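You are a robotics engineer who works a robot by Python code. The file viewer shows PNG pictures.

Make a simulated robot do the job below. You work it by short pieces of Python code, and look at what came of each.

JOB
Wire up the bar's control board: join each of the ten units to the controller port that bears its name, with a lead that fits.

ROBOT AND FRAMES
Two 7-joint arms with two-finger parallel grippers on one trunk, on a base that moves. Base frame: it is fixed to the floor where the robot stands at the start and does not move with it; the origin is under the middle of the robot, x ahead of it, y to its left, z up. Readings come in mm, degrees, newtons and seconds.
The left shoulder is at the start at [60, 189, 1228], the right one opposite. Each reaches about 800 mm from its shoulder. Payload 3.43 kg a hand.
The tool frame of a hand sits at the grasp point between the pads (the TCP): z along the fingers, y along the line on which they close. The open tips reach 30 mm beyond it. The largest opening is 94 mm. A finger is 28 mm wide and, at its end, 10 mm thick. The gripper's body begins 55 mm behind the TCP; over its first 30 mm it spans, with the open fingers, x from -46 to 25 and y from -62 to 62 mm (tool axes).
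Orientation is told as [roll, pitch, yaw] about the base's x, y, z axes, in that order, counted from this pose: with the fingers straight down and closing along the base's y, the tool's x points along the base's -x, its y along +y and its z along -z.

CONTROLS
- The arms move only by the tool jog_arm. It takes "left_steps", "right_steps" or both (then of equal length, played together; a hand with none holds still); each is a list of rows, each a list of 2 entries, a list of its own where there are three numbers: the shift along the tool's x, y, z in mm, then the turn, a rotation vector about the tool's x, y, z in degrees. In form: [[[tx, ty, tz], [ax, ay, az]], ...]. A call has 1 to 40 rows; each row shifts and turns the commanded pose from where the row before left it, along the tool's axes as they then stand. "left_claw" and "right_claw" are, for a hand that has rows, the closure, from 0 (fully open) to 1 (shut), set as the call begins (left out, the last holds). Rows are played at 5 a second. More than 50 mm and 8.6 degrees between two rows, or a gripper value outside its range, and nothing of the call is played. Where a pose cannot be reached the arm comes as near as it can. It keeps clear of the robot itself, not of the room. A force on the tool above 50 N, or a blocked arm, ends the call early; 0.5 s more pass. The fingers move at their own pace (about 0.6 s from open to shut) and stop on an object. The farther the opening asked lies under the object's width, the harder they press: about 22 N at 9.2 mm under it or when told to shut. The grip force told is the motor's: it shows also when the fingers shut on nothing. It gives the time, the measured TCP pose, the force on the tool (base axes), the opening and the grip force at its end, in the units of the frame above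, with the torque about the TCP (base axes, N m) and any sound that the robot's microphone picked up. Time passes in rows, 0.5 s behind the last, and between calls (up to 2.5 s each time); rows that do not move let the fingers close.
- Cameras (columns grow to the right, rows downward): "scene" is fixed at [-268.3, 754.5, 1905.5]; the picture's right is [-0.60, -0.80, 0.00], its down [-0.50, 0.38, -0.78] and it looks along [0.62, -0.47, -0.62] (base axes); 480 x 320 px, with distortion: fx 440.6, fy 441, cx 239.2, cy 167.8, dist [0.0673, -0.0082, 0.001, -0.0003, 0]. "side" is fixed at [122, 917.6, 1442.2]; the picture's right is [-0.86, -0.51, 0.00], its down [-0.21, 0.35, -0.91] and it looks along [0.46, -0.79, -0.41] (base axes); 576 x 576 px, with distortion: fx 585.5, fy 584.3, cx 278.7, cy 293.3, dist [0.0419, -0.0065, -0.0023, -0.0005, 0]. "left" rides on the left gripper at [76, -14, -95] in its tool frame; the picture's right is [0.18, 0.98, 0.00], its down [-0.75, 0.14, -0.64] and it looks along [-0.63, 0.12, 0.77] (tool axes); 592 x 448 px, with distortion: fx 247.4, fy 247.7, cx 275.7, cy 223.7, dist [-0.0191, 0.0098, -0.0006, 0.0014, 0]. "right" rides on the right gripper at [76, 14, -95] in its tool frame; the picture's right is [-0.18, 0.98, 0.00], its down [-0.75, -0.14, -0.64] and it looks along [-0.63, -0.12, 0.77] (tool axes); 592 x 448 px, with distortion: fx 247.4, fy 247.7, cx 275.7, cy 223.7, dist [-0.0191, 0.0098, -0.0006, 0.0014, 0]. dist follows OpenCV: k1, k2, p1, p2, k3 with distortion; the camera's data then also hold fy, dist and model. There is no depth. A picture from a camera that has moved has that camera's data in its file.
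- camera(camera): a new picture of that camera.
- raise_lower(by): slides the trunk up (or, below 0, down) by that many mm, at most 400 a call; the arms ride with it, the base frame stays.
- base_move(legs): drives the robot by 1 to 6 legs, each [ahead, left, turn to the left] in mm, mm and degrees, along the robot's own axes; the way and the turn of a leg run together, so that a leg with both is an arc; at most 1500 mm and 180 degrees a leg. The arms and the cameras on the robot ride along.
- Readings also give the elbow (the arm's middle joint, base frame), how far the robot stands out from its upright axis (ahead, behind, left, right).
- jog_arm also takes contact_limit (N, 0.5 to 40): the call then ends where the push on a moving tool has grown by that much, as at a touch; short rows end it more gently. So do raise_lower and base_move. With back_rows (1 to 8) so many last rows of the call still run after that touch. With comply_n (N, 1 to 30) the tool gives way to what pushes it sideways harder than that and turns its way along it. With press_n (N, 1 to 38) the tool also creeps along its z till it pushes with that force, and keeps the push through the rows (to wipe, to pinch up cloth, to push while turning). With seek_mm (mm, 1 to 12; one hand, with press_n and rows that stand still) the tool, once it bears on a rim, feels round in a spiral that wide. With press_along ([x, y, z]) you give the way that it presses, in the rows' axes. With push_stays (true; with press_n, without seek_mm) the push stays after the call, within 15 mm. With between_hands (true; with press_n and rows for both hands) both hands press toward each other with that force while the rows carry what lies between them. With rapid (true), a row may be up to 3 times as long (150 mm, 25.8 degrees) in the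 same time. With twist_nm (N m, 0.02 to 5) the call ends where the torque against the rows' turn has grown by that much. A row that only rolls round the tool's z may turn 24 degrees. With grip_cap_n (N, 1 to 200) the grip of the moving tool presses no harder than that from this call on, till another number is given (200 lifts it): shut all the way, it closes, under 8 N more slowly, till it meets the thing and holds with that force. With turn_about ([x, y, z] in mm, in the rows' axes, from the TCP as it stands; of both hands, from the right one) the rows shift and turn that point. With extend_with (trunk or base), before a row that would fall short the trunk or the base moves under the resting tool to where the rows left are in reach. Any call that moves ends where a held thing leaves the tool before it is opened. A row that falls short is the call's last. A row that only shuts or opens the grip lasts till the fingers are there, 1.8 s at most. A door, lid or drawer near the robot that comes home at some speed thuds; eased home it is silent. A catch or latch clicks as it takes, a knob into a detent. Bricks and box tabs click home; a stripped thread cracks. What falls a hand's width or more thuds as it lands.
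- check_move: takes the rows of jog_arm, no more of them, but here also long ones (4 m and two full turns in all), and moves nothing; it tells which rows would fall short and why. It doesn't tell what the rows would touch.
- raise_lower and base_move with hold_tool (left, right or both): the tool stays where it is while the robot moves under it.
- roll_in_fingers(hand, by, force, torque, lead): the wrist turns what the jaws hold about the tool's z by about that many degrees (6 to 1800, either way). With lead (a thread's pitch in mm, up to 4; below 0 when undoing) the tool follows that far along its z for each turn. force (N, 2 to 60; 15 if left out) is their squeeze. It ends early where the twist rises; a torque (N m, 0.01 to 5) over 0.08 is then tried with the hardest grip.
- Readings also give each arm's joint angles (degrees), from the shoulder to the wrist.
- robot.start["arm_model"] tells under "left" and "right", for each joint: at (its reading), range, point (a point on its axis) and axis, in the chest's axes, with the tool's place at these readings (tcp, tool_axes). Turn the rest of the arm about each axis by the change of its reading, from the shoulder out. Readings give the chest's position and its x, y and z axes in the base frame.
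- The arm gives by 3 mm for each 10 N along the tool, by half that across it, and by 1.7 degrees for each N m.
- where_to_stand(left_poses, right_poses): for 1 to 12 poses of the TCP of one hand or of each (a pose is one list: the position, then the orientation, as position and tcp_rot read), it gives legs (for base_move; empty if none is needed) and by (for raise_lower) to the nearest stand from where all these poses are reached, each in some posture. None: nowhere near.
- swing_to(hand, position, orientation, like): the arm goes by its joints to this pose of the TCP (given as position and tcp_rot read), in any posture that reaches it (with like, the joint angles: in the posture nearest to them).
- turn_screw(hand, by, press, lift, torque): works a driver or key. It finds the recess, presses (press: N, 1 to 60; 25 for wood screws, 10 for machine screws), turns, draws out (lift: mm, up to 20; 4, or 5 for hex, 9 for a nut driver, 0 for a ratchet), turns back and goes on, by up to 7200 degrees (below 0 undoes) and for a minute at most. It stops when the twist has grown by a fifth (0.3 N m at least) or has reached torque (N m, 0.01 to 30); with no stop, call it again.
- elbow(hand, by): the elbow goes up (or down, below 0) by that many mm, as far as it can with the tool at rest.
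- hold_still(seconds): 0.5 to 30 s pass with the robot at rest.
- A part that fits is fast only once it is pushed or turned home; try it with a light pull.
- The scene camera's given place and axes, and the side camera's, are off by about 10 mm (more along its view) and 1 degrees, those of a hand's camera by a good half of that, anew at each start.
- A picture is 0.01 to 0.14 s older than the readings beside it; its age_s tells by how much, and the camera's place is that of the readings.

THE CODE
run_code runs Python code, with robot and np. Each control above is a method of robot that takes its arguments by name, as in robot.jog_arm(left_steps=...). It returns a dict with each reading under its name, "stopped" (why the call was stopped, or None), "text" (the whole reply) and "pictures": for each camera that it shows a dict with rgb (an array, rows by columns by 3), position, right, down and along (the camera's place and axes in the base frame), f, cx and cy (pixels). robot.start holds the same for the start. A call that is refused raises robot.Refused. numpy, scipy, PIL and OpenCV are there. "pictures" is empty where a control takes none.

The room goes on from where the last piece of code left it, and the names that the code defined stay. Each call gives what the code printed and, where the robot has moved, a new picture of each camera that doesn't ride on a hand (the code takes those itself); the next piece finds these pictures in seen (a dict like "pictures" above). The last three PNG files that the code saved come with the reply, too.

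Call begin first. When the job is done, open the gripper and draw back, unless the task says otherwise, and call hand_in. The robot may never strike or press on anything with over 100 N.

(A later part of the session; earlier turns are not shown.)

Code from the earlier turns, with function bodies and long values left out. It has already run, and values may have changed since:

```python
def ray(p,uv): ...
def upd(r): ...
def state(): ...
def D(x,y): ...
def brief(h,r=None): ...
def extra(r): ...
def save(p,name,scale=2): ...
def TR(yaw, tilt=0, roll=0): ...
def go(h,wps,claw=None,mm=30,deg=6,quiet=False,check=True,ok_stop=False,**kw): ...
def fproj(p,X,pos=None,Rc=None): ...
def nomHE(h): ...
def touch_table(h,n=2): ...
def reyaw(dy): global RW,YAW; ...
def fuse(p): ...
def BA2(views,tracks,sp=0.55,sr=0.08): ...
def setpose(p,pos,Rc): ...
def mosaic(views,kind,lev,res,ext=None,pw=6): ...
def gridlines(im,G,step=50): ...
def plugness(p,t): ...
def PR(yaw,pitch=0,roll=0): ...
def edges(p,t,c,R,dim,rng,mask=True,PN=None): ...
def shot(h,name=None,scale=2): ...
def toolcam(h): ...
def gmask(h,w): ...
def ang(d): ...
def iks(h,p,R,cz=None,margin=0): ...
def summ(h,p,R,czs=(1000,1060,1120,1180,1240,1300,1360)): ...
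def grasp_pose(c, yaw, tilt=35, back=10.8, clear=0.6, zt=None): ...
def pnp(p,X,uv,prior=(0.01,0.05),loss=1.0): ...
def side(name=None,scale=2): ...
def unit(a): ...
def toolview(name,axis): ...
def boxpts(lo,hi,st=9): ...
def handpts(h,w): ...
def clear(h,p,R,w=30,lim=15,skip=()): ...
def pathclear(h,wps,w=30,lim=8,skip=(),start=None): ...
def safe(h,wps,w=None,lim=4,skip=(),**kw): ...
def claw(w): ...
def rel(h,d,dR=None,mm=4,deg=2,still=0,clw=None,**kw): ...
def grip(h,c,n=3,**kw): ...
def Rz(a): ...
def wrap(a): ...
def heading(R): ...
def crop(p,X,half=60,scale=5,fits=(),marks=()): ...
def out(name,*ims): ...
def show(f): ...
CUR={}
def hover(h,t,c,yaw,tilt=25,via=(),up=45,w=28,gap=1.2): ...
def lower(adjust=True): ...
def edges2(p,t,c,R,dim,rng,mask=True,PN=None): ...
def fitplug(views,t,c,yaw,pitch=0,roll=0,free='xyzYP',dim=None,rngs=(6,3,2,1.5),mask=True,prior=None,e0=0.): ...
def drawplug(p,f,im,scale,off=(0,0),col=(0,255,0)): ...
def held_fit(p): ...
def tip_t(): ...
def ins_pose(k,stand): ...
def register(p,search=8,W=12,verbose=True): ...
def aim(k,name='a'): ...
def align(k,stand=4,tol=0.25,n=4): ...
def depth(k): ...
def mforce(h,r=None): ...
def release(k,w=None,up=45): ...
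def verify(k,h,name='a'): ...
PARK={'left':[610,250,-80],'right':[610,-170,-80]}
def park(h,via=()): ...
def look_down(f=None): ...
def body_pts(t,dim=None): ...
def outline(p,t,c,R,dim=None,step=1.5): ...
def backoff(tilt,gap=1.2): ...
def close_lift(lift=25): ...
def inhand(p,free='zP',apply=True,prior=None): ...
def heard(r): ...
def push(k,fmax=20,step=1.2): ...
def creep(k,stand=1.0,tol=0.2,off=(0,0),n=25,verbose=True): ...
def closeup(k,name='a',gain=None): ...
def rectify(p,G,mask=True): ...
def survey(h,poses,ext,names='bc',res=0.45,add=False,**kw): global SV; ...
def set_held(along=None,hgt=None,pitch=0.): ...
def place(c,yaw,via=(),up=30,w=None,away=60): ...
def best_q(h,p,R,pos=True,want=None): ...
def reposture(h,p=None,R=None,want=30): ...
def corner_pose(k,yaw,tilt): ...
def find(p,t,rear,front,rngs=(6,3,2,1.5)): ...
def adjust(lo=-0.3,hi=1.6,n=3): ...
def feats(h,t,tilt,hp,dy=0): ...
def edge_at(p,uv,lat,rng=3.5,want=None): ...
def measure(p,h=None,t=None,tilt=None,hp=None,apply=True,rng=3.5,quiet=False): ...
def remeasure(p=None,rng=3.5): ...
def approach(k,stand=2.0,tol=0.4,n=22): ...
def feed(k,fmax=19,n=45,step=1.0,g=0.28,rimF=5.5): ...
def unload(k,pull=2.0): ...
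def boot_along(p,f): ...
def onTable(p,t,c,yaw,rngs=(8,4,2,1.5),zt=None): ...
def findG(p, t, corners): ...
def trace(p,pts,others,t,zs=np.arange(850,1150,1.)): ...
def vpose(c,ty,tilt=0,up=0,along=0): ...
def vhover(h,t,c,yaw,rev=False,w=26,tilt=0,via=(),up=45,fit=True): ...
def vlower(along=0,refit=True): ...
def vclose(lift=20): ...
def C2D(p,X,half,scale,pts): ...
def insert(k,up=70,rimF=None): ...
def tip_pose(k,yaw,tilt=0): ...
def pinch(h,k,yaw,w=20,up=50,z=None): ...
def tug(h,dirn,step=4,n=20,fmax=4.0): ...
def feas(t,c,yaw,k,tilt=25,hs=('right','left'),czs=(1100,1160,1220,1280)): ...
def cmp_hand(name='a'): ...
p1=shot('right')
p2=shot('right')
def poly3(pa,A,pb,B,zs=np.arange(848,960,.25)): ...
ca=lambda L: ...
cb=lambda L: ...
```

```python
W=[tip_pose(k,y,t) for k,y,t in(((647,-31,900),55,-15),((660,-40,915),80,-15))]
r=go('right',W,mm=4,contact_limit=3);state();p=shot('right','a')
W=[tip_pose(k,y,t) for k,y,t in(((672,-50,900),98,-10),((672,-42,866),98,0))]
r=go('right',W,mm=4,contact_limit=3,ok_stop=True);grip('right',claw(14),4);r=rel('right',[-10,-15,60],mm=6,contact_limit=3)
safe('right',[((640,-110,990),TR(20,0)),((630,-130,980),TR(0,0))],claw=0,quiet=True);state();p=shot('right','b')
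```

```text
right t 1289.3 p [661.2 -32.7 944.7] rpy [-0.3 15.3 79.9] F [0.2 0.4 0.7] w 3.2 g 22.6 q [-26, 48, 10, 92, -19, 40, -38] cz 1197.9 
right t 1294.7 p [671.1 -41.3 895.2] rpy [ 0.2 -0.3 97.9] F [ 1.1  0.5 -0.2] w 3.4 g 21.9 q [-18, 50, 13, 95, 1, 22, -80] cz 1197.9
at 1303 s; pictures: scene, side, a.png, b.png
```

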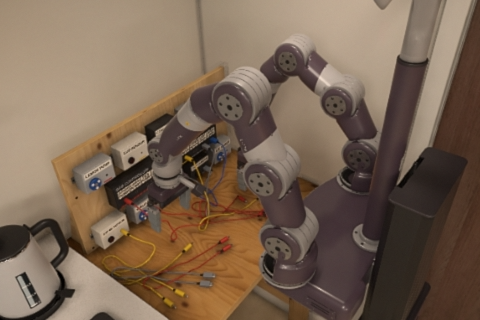

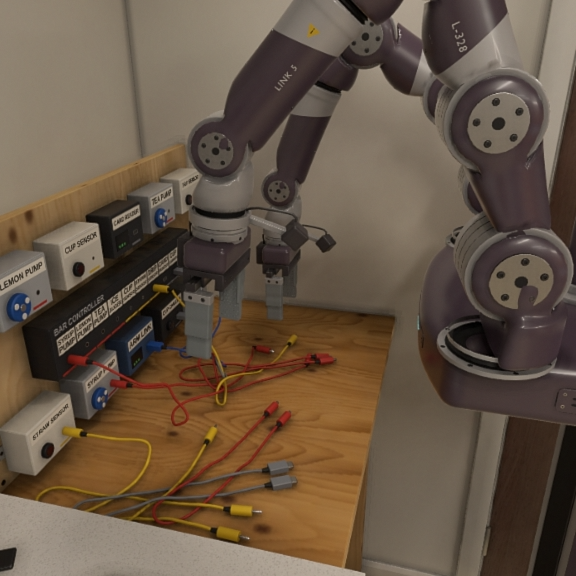

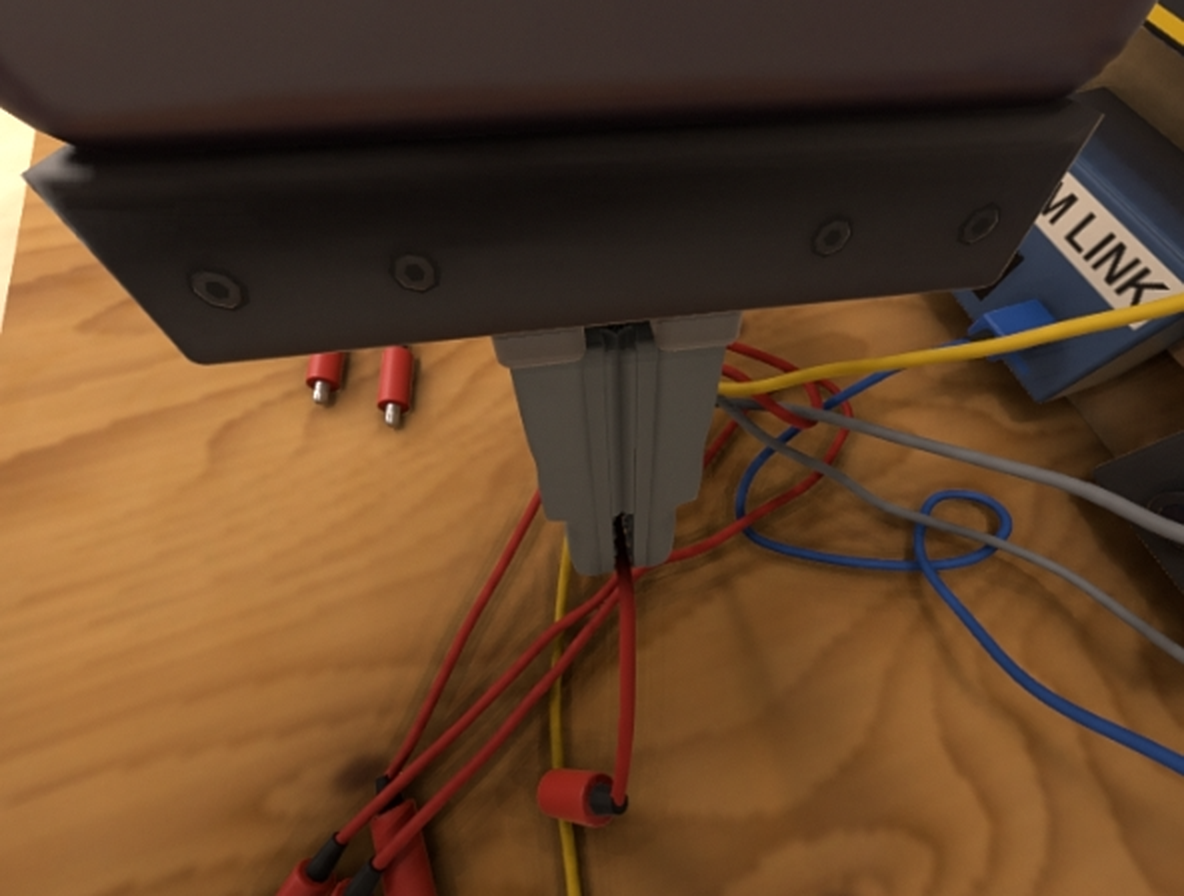

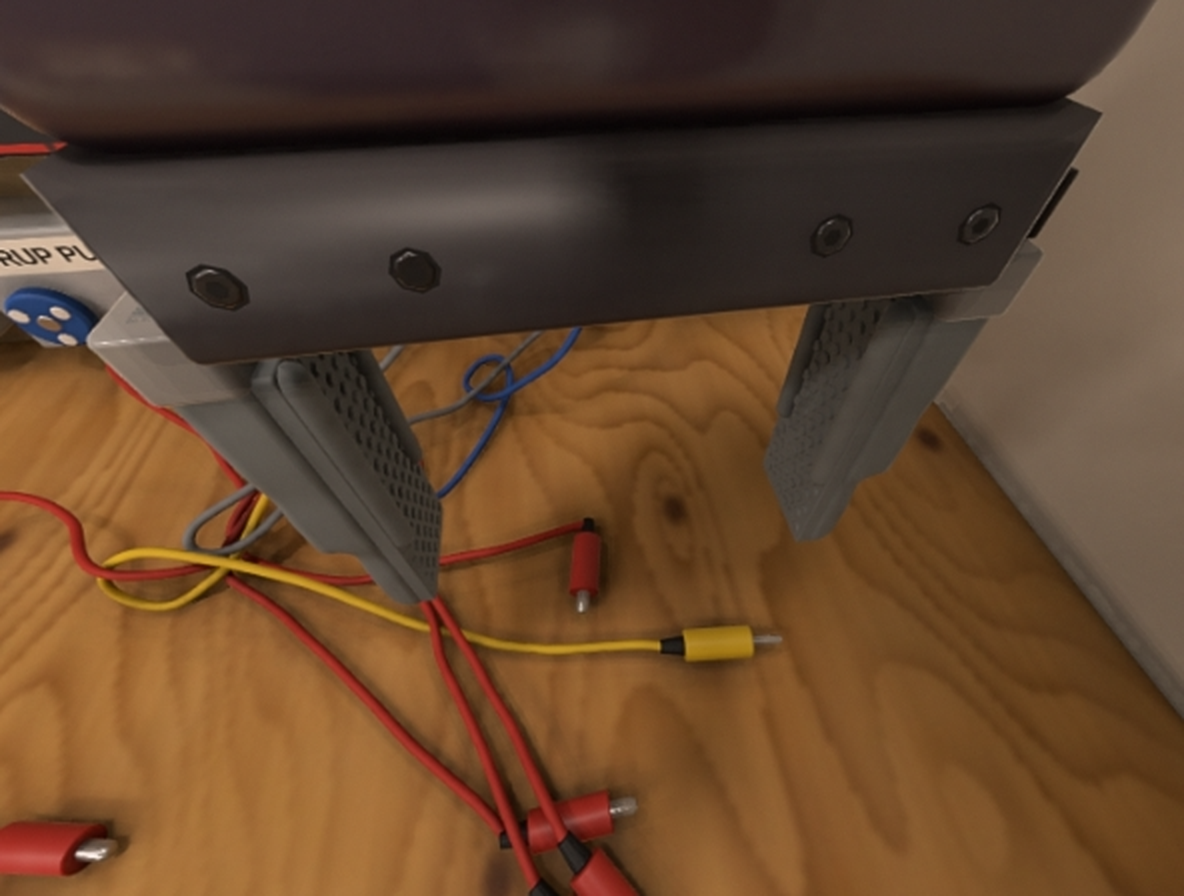

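```python
f=find(p,'R',(587,536),(584,590))
f=vhover('right','R',f['c'],f['yaw'],rev=True,w=22);vlower(along=-2);vclose(15)
p=place([700,-142],-68,via=[((675,-130,905),TR(50,0))],up=15,w=22,away=70);brief('right')
f=onTable(p,'R',(700,-142),-68);print(show(f));out('a',crop(p,[700,-142,856],90,5,[f]))
```

```text
guess [ 666.9 -120.1  856.2] 171 c [ 666.2 -119.6  856.2] yaw 170.5 pitch 0.0 rms 0.54 n [(502, 0.8)]
clear [(1.1, 'finger', 'table')]
right t 1304.4 p [ 664.5 -118.2  925.8] rpy [  0.1  -0.  -10.1] F [ 0.5 -0.7 -0.1] w 22.1 g 0.1 q [-8, 42, 16, 101, 0, 20, 18] cz 1200.0 
c [ 666.3 -119.1  856.2] yaw 171.8 pitch 0.0 rms 0.55 n [(503, 0.86)]
17 up c [ 665.5 -118.5  856.2] yaw 170.7 pitch 0.0 rms 0.56 n [(504, 0.76)]
right t 1310.7 p [ 663.  -117.6  881. ] rpy [ 0.4  0.  -7.9] F [ 0.1 -0.1 -0.3] w 22.1 g 0.0 q [-8, 49, 18, 97, 1, 16, 15] cz 1200.0 STOP: stopped in row 9 (right hand): the force on the tool changed by as much as was asked; the commanded pose now lies on the row's line, as far along as the tool got
tip z [ 663.2 -117.5   -0.3]
right t 1313.1 p [ 664.3 -117.6  881.2] rpy [-0.1 -0.3 -7.9] F [0.1 0.2 0.6] w 11.8 g 22.1 q [-8, 49, 18, 97, -1, 16, 16] cz 1200.0 
right t 1315.0 p [ 663.2 -119.2  896.1] rpy [-0.1 -0.3 -7.9] F [-0.6 -0.4 -0.8] w 11.8 g 22.1 q [-8, 46, 18, 99, 0, 17, 16] cz 1200.0 
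right t 1322.3 p [ 702.4 -142.9  881.1] rpy [  0.5  -0.1 111.5] F [0.2 0.  0. ] w 11.8 g 22.1 q [-4, 53, 16, 88, 0, 24, -108] cz 1199.9 STOP: stopped in row 9 (right hand): the force on the tool changed by as much as was asked; the commanded pose now lies on the row's line, as far along as the tool got
right t 1327.1 p [ 702.4 -144.1  949.8] rpy [  0.6  -0.2 112. ] F [-0.8 -0.4  0.2] w 21.6 g 0.0 q [-4, 43, 14, 93, 0, 30, -108] cz 1200.0 
c [ 700.4 -141.6  856.2] yaw -76.2 pitch 0.0 rms 0.47 n [(507, 0.81)]
at 1327 s; pictures: scene, side, c.png, b.png, a.png
```

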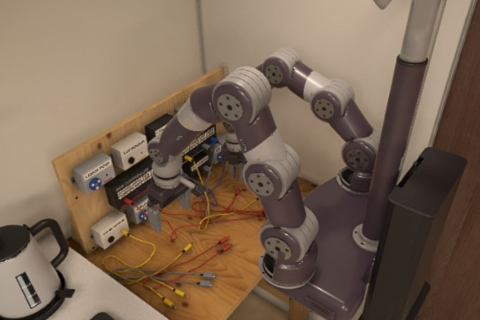

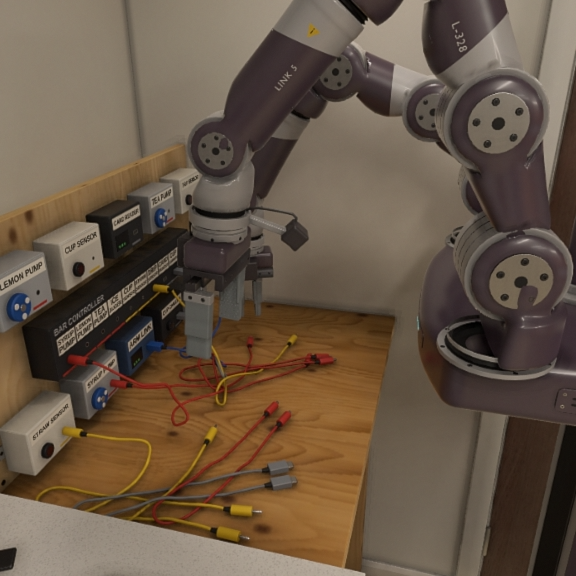

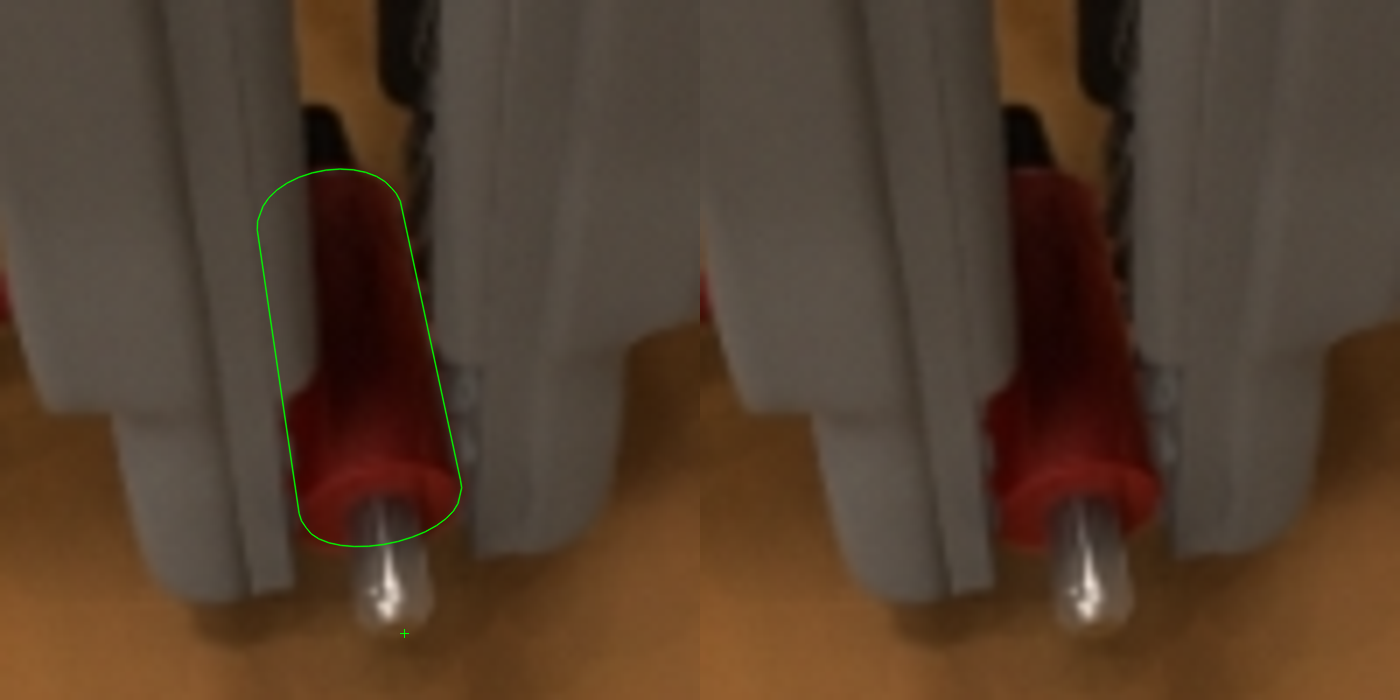

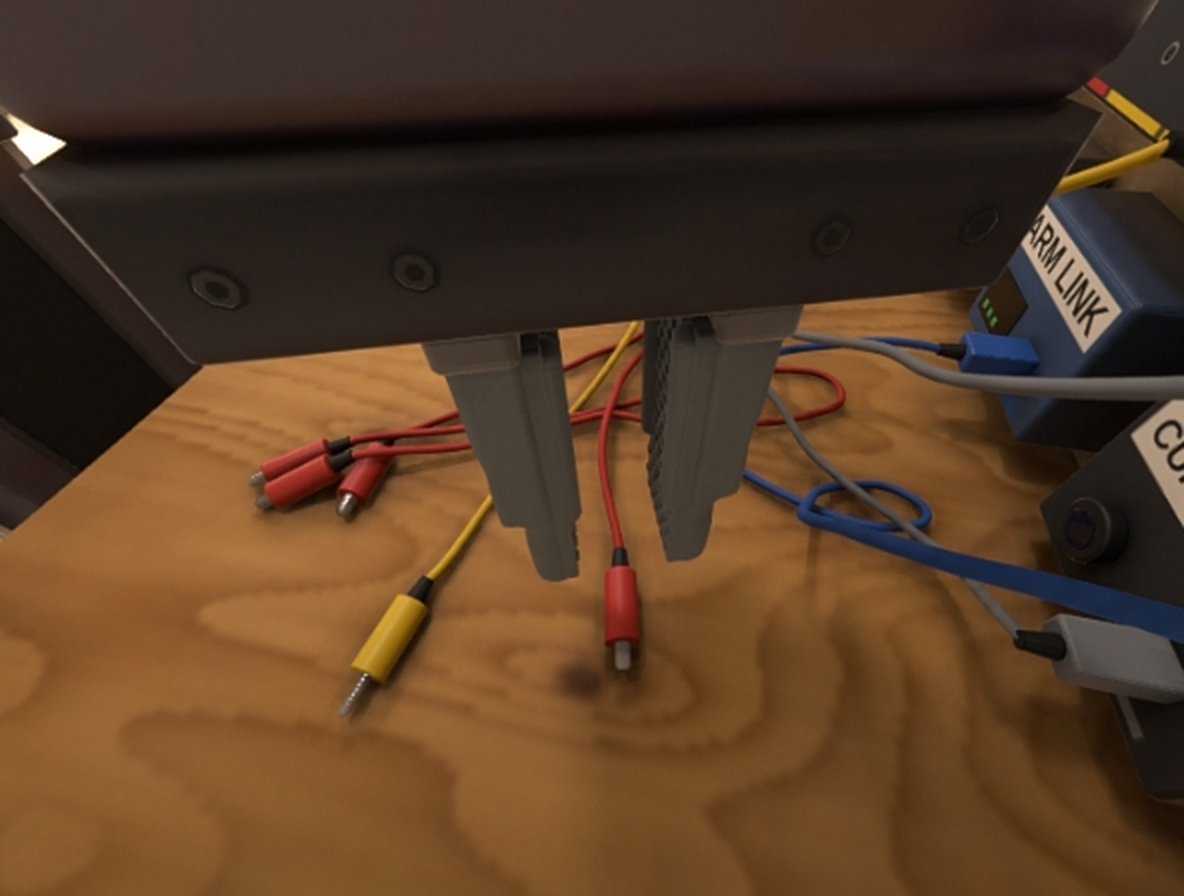

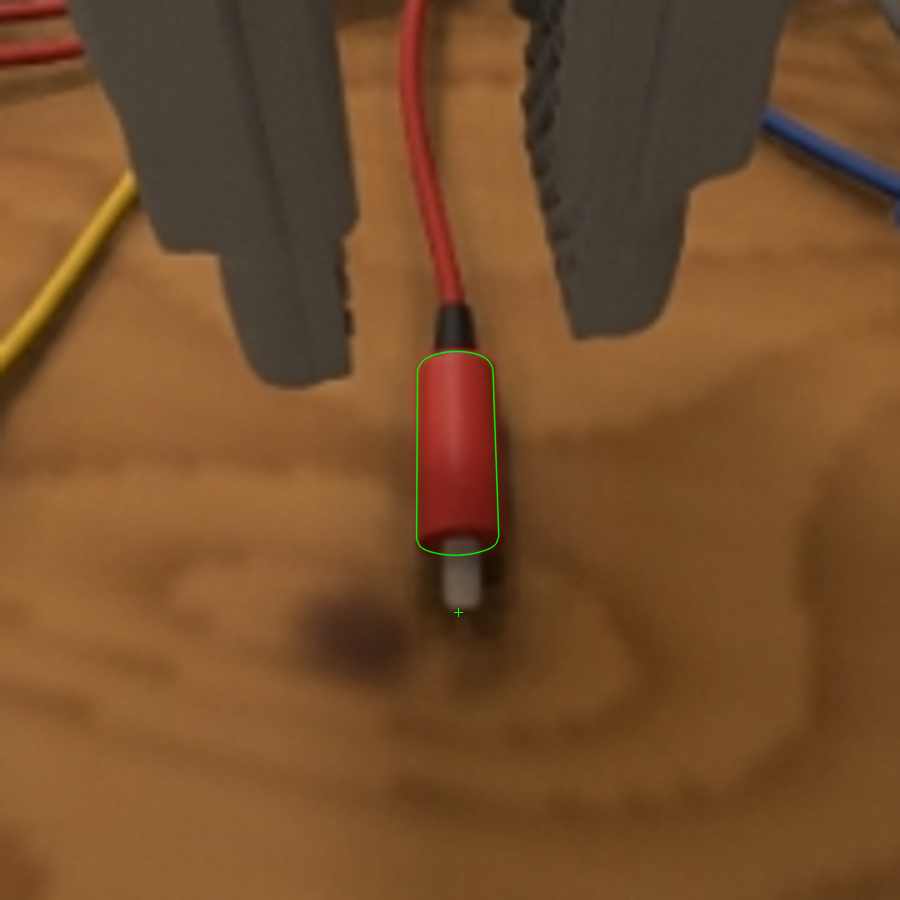

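```python
safe('right',[((660,-170,1040),TR(70,0)),((560,-215,1120),TR(0,0))],quiet=True)
CUR['name']='RD1'
f=hover('left','R',f['c'],f['yaw'],25,via=[((640,60,1090),TR(-45,12)),((675,-110,1020),TR(-72,22))],w=22,up=45);lower()
```

```text
clear [(1.1, 'finger', 'table')]
left t 1336.0 p [ 697.1 -131.3  925.6] rpy [  0.  -24.7 -76.2] F [-0.9  0.  -0.7] w 22.1 g 0.1 q [-32, 58, 8, 82, 50, 22, -89] cz 1201.4 
c [ 700.5 -141.2  856.2] yaw -74.5 pitch 0.0 rms 0.47 n [(508, 0.84)]
16 up c [ 700.3 -140.9  856.2] yaw -74.6 pitch 0.0 rms 0.56 n [(509, 0.79)]
left t 1342.5 p [ 700.9 -128.5  882.2] rpy [  0.2 -25.  -74.9] F [-0.6 -0.   0.7] w 22.1 g 0.0 q [-32, 62, 12, 76, 58, 20, -96] cz 1201.3 STOP: stopped in row 11 (left hand): the force on the tool changed by as much as was asked; the commanded pose now lies on the row's line, as far along as the tool got
corner z -0.8
c [ 700.8 -140.5  856.3] yaw -75.5 pitch 0.0 rms 0.60 n [(510, 0.77)]
plug middle from corner: along 10.8 (want 12.8) side -1.3 up 7.0 yaw diff -0.8
at 1343 s; pictures: scene, side, b.png, a.png
```

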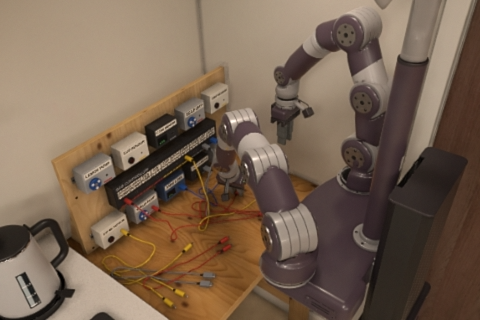

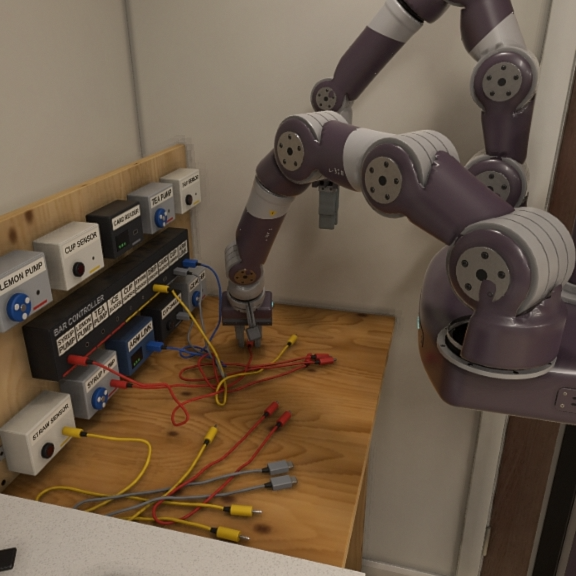

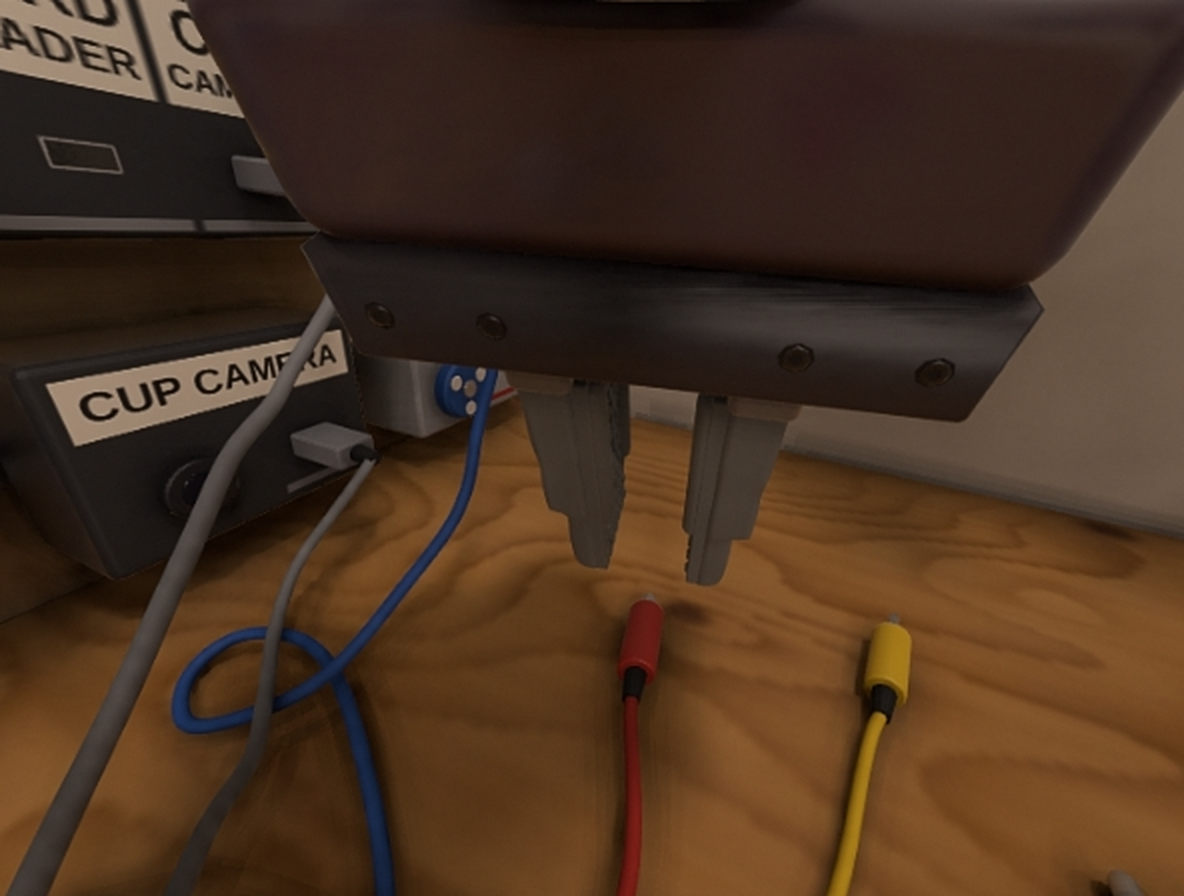

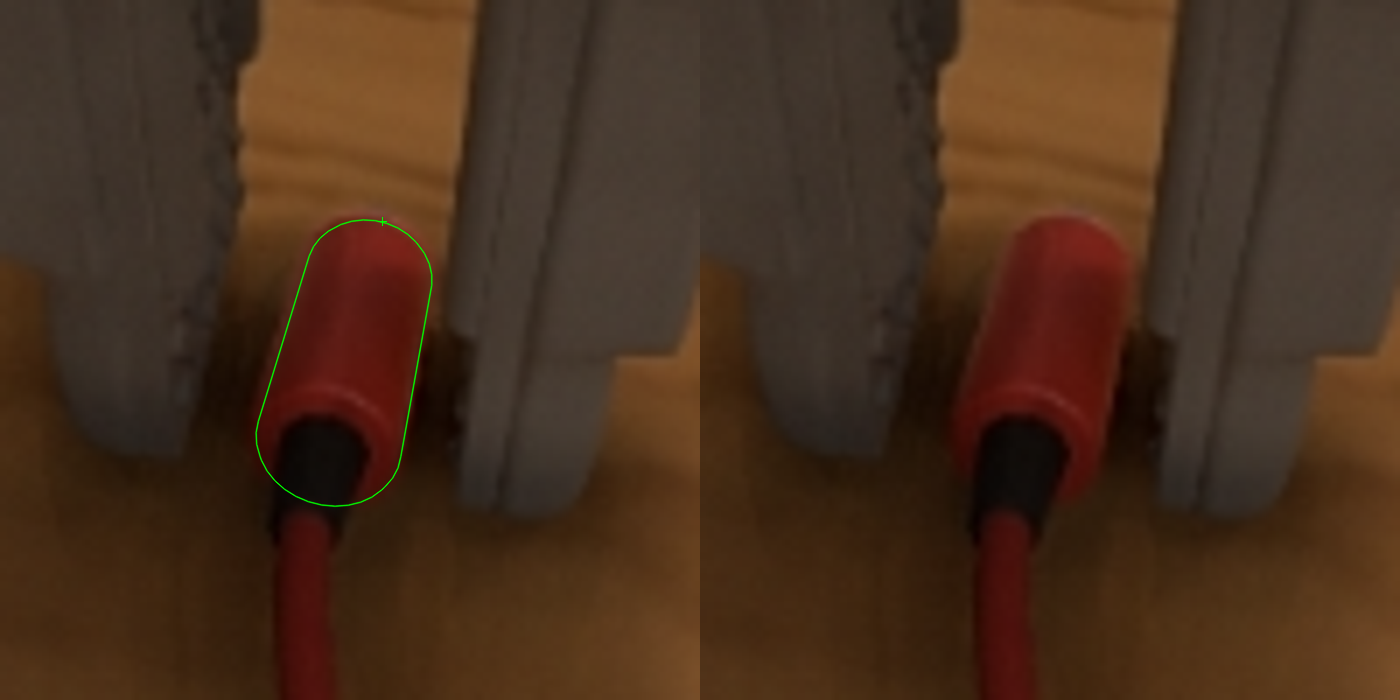

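```python
adjust();close_lift(25);print(CUR['hp'])
ip,iR=ins_pose('c2',22)
safe('left',[((680,-95,985),TR(-60,25)),((705,-10,1035),TR(-25,25)),((755,100,1030),TR(0,25)),(ip,iR)],contact_limit=4);state();aim('c2','c');save(CUR['pic'],'b');cmp_hand('a')
```

```text
corner z 0.4
c [ 700.6 -140.8  857.6] yaw -74.8 pitch 0.0 rms 0.58 n [(511, 0.69)]
plug middle from corner: along 14.2 (want 12.8) side -0.6 up 7.0 yaw diff 0.0
left t 1348.2 p [ 697.8 -127.8  884.4] rpy [  0.2 -25.  -74.8] F [ 0.4 -0.4 -0.1] w 11.8 g 22.0 q [-32, 62, 12, 77, 59, 20, -97] cz 1201.4 
left t 1350.9 p [ 696.7 -127.8  907.9] rpy [  0.  -25.  -74.8] F [ 0.3  0.3 -0.5] w 11.8 g 21.8 q [-32, 58, 11, 80, 56, 20, -94] cz 1201.4 
(np.float64(14.213527823158161), np.float64(7.049999999999956), 0.0)
left t 1365.6 p [ 799.2  128.4 1019.4] rpy [ -0.2 -25.    0.4] F [ 0.3  0.1 -0.7] w 11.8 g 22.0 q [-10, 48, -6, 102, -20, 12, 29] cz 1200.7 
register n 67 med 0.11 dtcp [-0.12 -0.   -0.  ] drot [ 0.02 -0.05 -0.06]
socket - tip [21.28 -5.29  2.53] axis yaw 0.3 pitch 0.0
at 1366 s; pictures: scene, side, c.png, b.png, a.png
```

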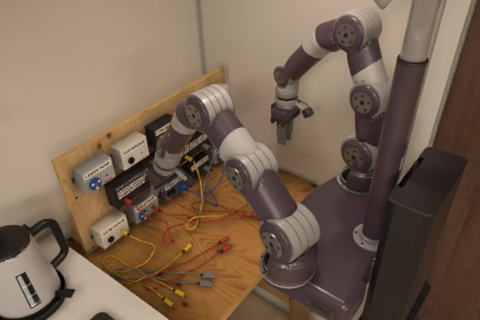

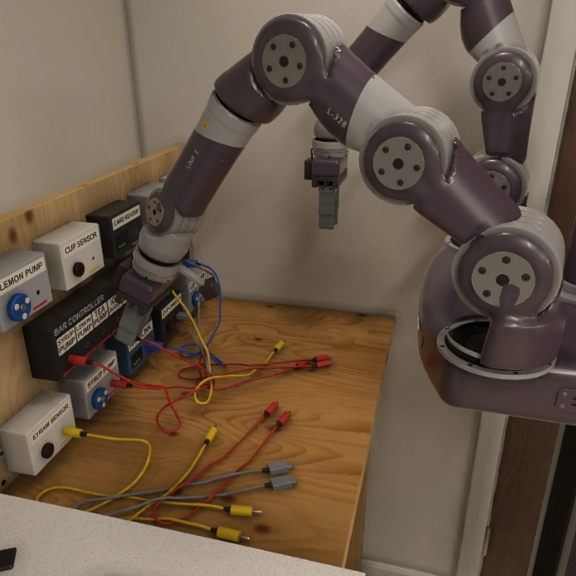

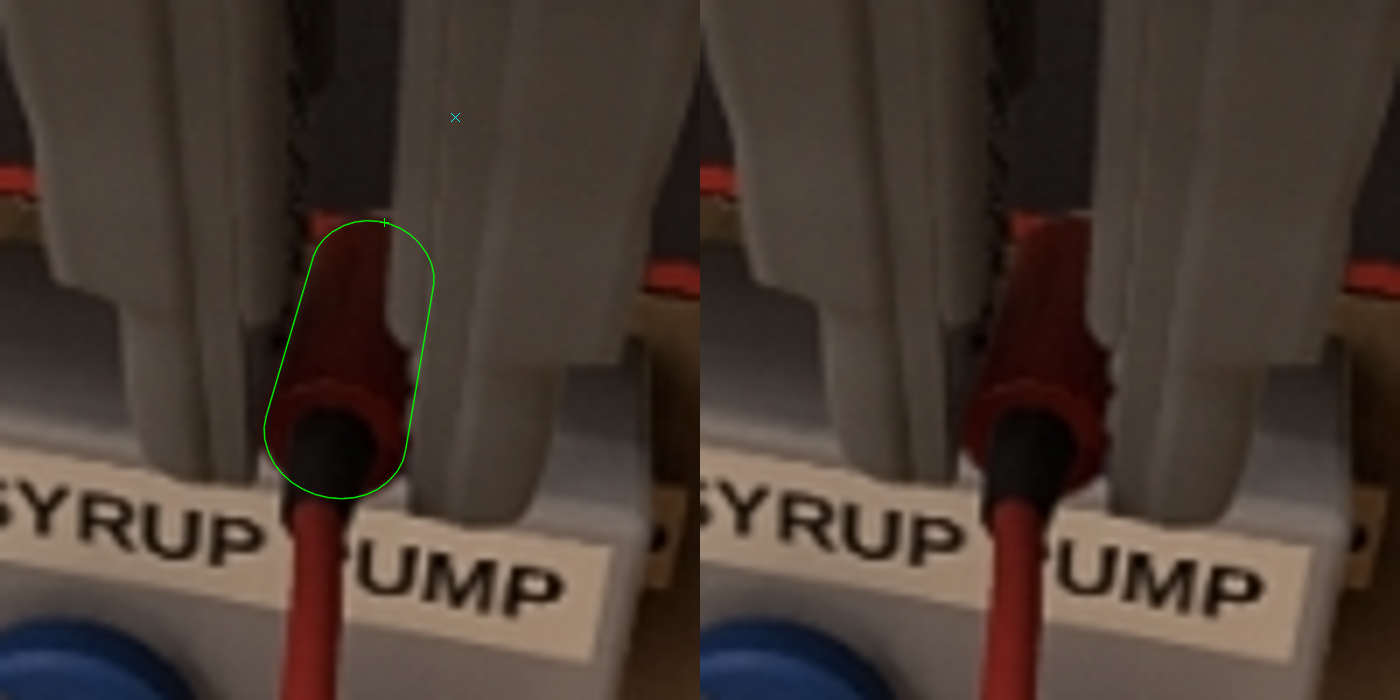

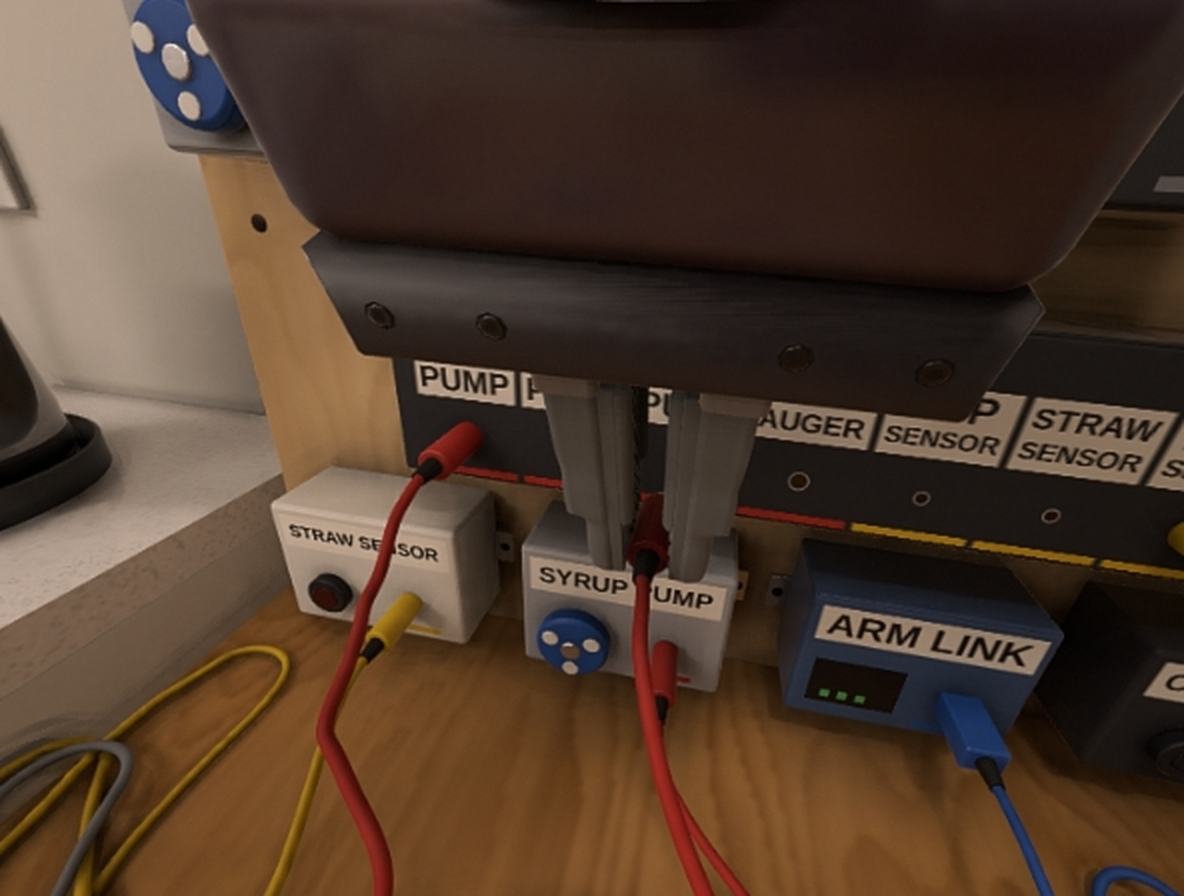

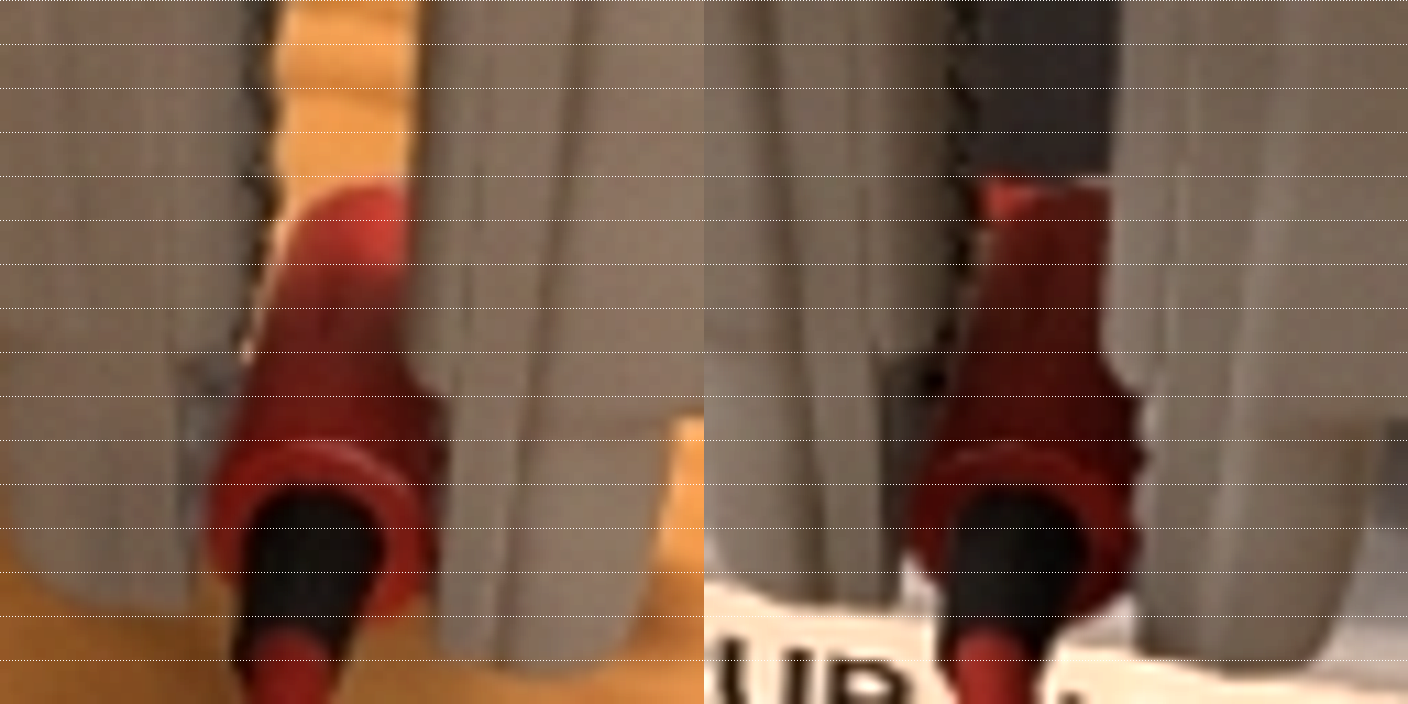

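```python
r=upd(robot.raise_lower(by=-40,hold_tool='left'));brief('left');extra(r)
print(insert('c2',up=50))
```

```text
left t 1367.8 p [ 798.8  128.4 1019.6] rpy [ -0.1 -25.    0.3] F [-0.7 -0.4 -0.9] w 11.8 g 21.8 q [-10, 44, -8, 102, -14, 18, 23] cz 1162.8 
approach [[21.3, -5.3, 2.2], [9.8, 0.8, -0.0], [6.7, -0.4, 0.4], [4.0, -0.3, -0.6], [2.9, 0.1, 0.7], [1.6, 0.3, 0.8], [2.1, -0.8, -0.3], [2.6, -0.6, -0.4], [1.9, -0.2, -0.1]] rot err 0.3
[0,0,-1][-0.8,-0.2,-0.0] [0,0,0][-0.4,0.2,-0.1] [-1,1,0][0.4,0.2,0.0] [-2,2,0][1.1,0.2,0.0] [-3,0,0][1.7,0.2,0.0] [-3,0,0][2.1,0.3,0.0] [-5,0,1][3.2,0.3,0.0] [-6,1,2][3.8,0.2,-0.0] [-8,1,0][4.2,0.2,0.0] [-8,0,1][4.3,0.2,-0.0] [-9,0,1][4.4,0.2,-0.0] [-10,-1,0][5.0,0.2,-0.0] [-11,0,1][7.7,0.2,-0.0] [-9,-1,1][7.7,0.2,-0.0] [-9,-1,1][9.0,0.2,-0.1]SNAP [-11,0,0][9.5,0.2,-0.1] [-13,1,0][9.5,0.2,-0.1] [-15,0,1][9.5,0.2,-0.1] [-15,-1,-1][9.5,0.2,-0.1]
['heard: snap']
snap
left t 1392.3 p [ 829.3  124.  1022.9] rpy [ -0.1 -24.    0.3] F [-15.9  -1.2  -1.9] w 11.8 g 22.6 q [-10, 50, -10, 92, -9, 25, 18] cz 1161.0 
pull test [ 4.  -0.8 -2.8] depth [ 9.48  0.22 -0.02] was [ 9.47  0.23 -0.13] []
left t 1399.6 p [ 828.7  123.6 1021.9] rpy [ -0.1 -25.1   0.5] F [0.6 0.8 0.7] w 21.6 g 0.0 q [-10, 48, -9, 94, -11, 22, 20] cz 1161.3 
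left t 1403.5 p [ 790.   124.2 1072.8] rpy [ -0.1 -25.2   0.5] F [ 0.2  0.5 -0.1] w 21.6 g 0.0 q [-11, 37, -9, 103, -11, 24, 21] cz 1161.5 
register n 130 med 0.09 dtcp [-0.75  0.15 -0.34] drot [-0.   -0.04 -0.08]
seat gap -1.0
True
at 1404 s; pictures: scene, side, c.png, a.png, b.png
```

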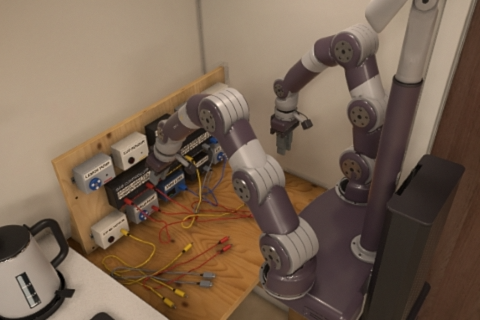

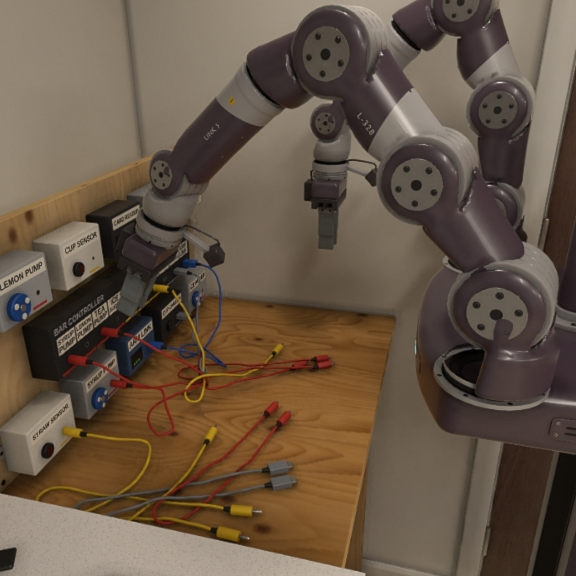

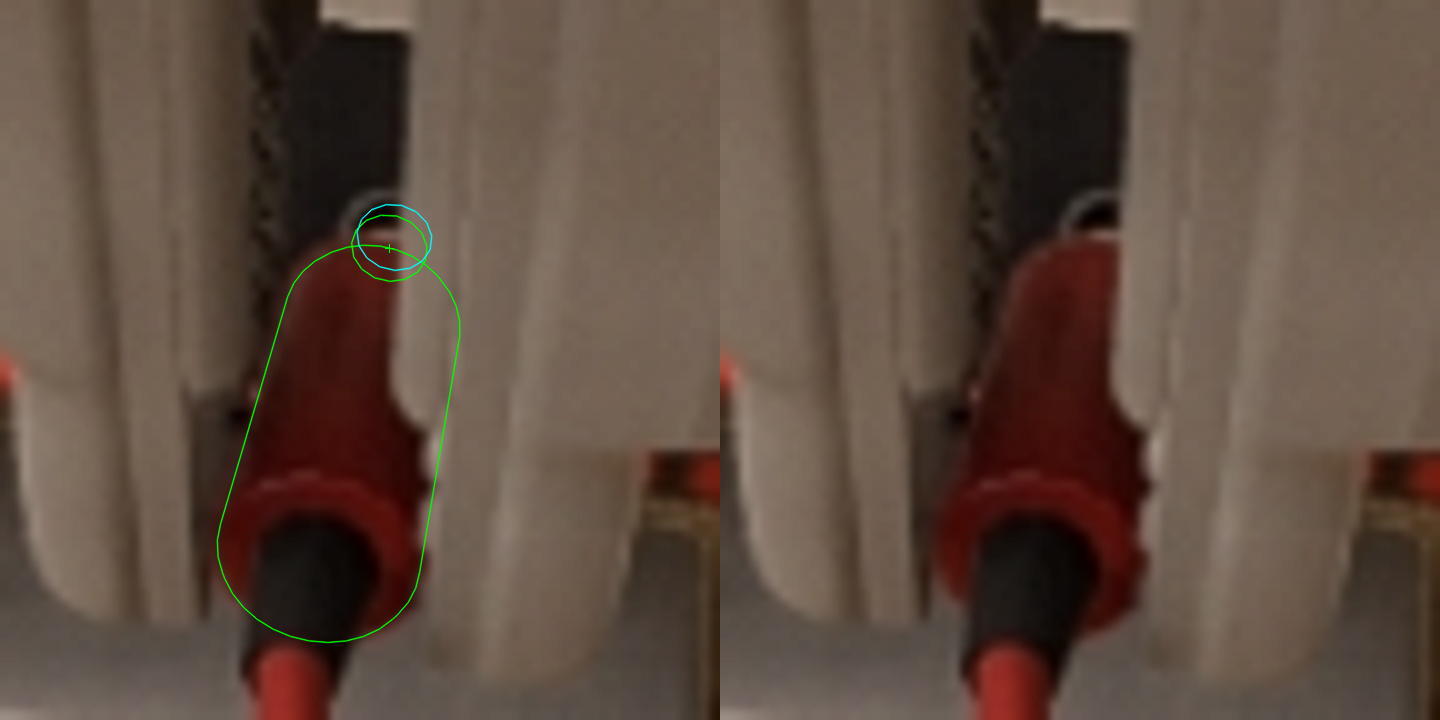

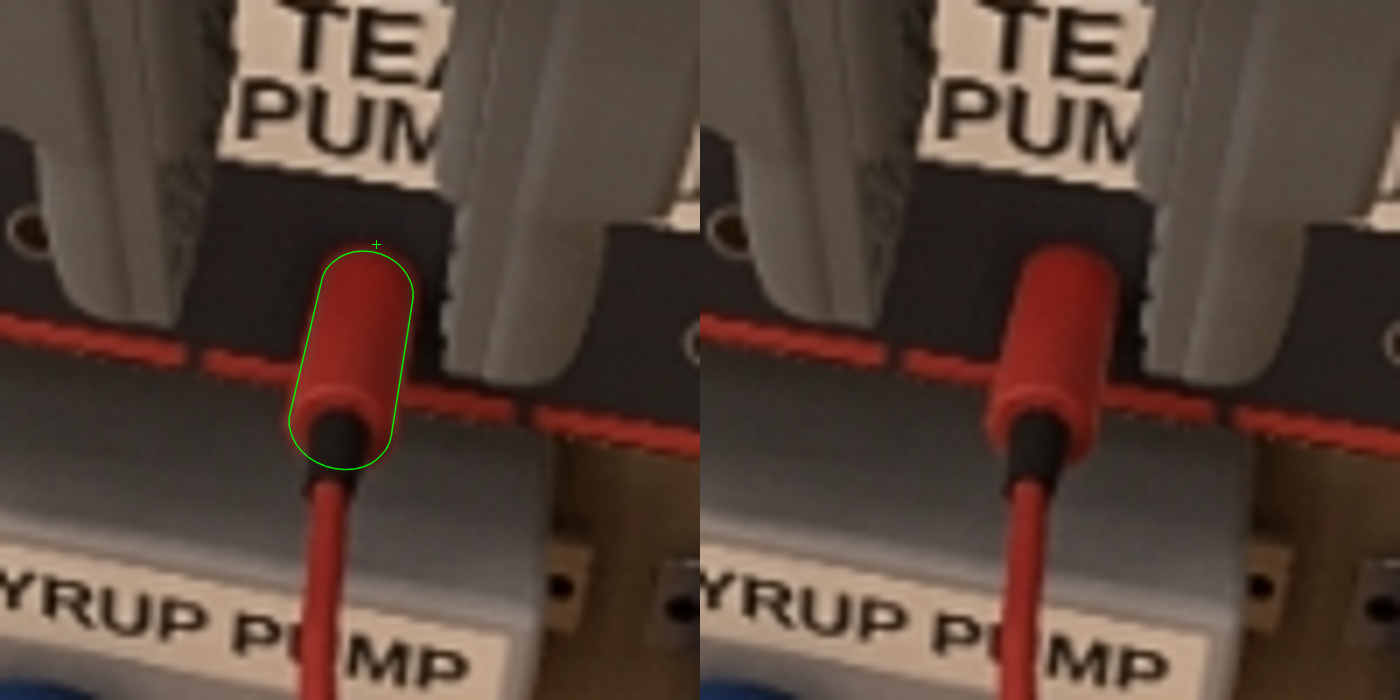

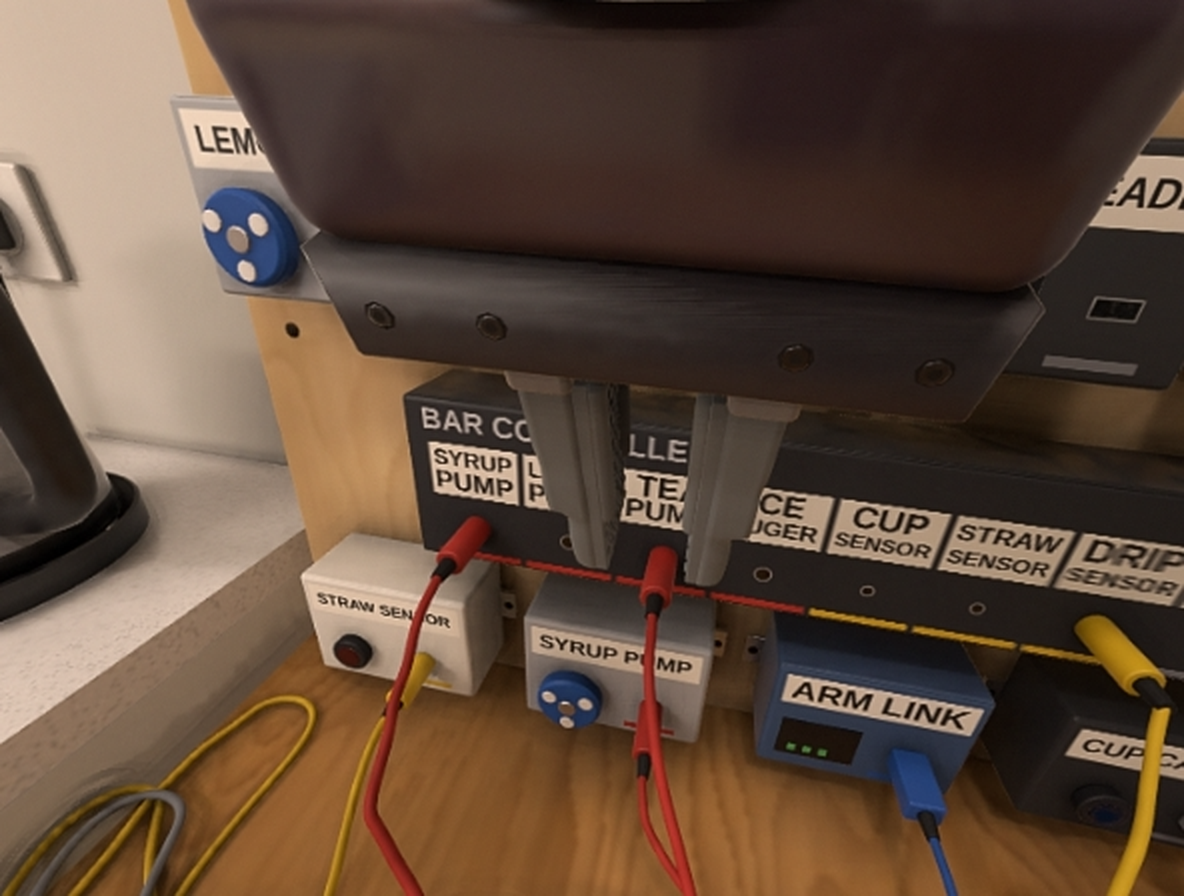

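```python
state();brief('left');brief('right');print(PARK)
safe('left',[((720,150,1080),TR(0,25))]);park('left')
upd(robot.raise_lower(by=45));state();brief('right')
survey('right',[((560,-150,1030),TR(0,0)),((640,-150,1030),TR(0,0))],(480,860,-340,60))
```

```text
left t 1404.5 p [ 790.3  124.3 1072.4] rpy [ -0.1 -25.1   0.5] F [-0.7  0.3  1. ] w 21.6 g 0.1 q [-11, 37, -9, 103, -11, 24, 21] cz 1161.5 
right t 1404.5 p [ 561.1 -215.  1081.6] rpy [ 0.2 -0.2 -0.1] F [ 0.6  1.  -0.8] w 21.6 g 0.1 q [8, 2, 12, 124, 0, 41, -9] cz 1161.5 
{'left': [610, 250, -80], 'right': [610, -170, -80]}
left t 1405.6 p [ 721.1  150.8 1082.2] rpy [ -0.3 -25.2  -0.1] F [-0.7 -0.1 -0.2] w 21.6 g 0.0 q [-8, 24, -6, 119, -12, 17, 19] cz 1161.1 
left t 1407.1 p [ 608.4  248.6 1078.6] rpy [-0.3 -5.2 -0.3] F [-0.5 -0.6  0.5] w 21.6 g 0.1 q [9, 16, -5, 128, 2, 36, -10] cz 1161.1 
right t 1408.8 p [ 561.3 -214.7 1125. ] rpy [ 0.1 -0.2 -0.1] F [ 0.2 -0.5 -0.5] w 21.6 g 0.1 q [8, 2, 13, 124, 0, 41, -9] cz 1207.4 
[545, 546]
right t 1412.0 p [ 639.7 -150.6 1032.1] rpy [ 0.  -0.1  0. ] F [ 0.9  0.3 -0.1] w 93.8 g 0.0 q [-4, 22, 18, 108, 0, 31, 4] cz 1207.4
at 1412 s; pictures: scene, side, b.png, c.png, a.png
```

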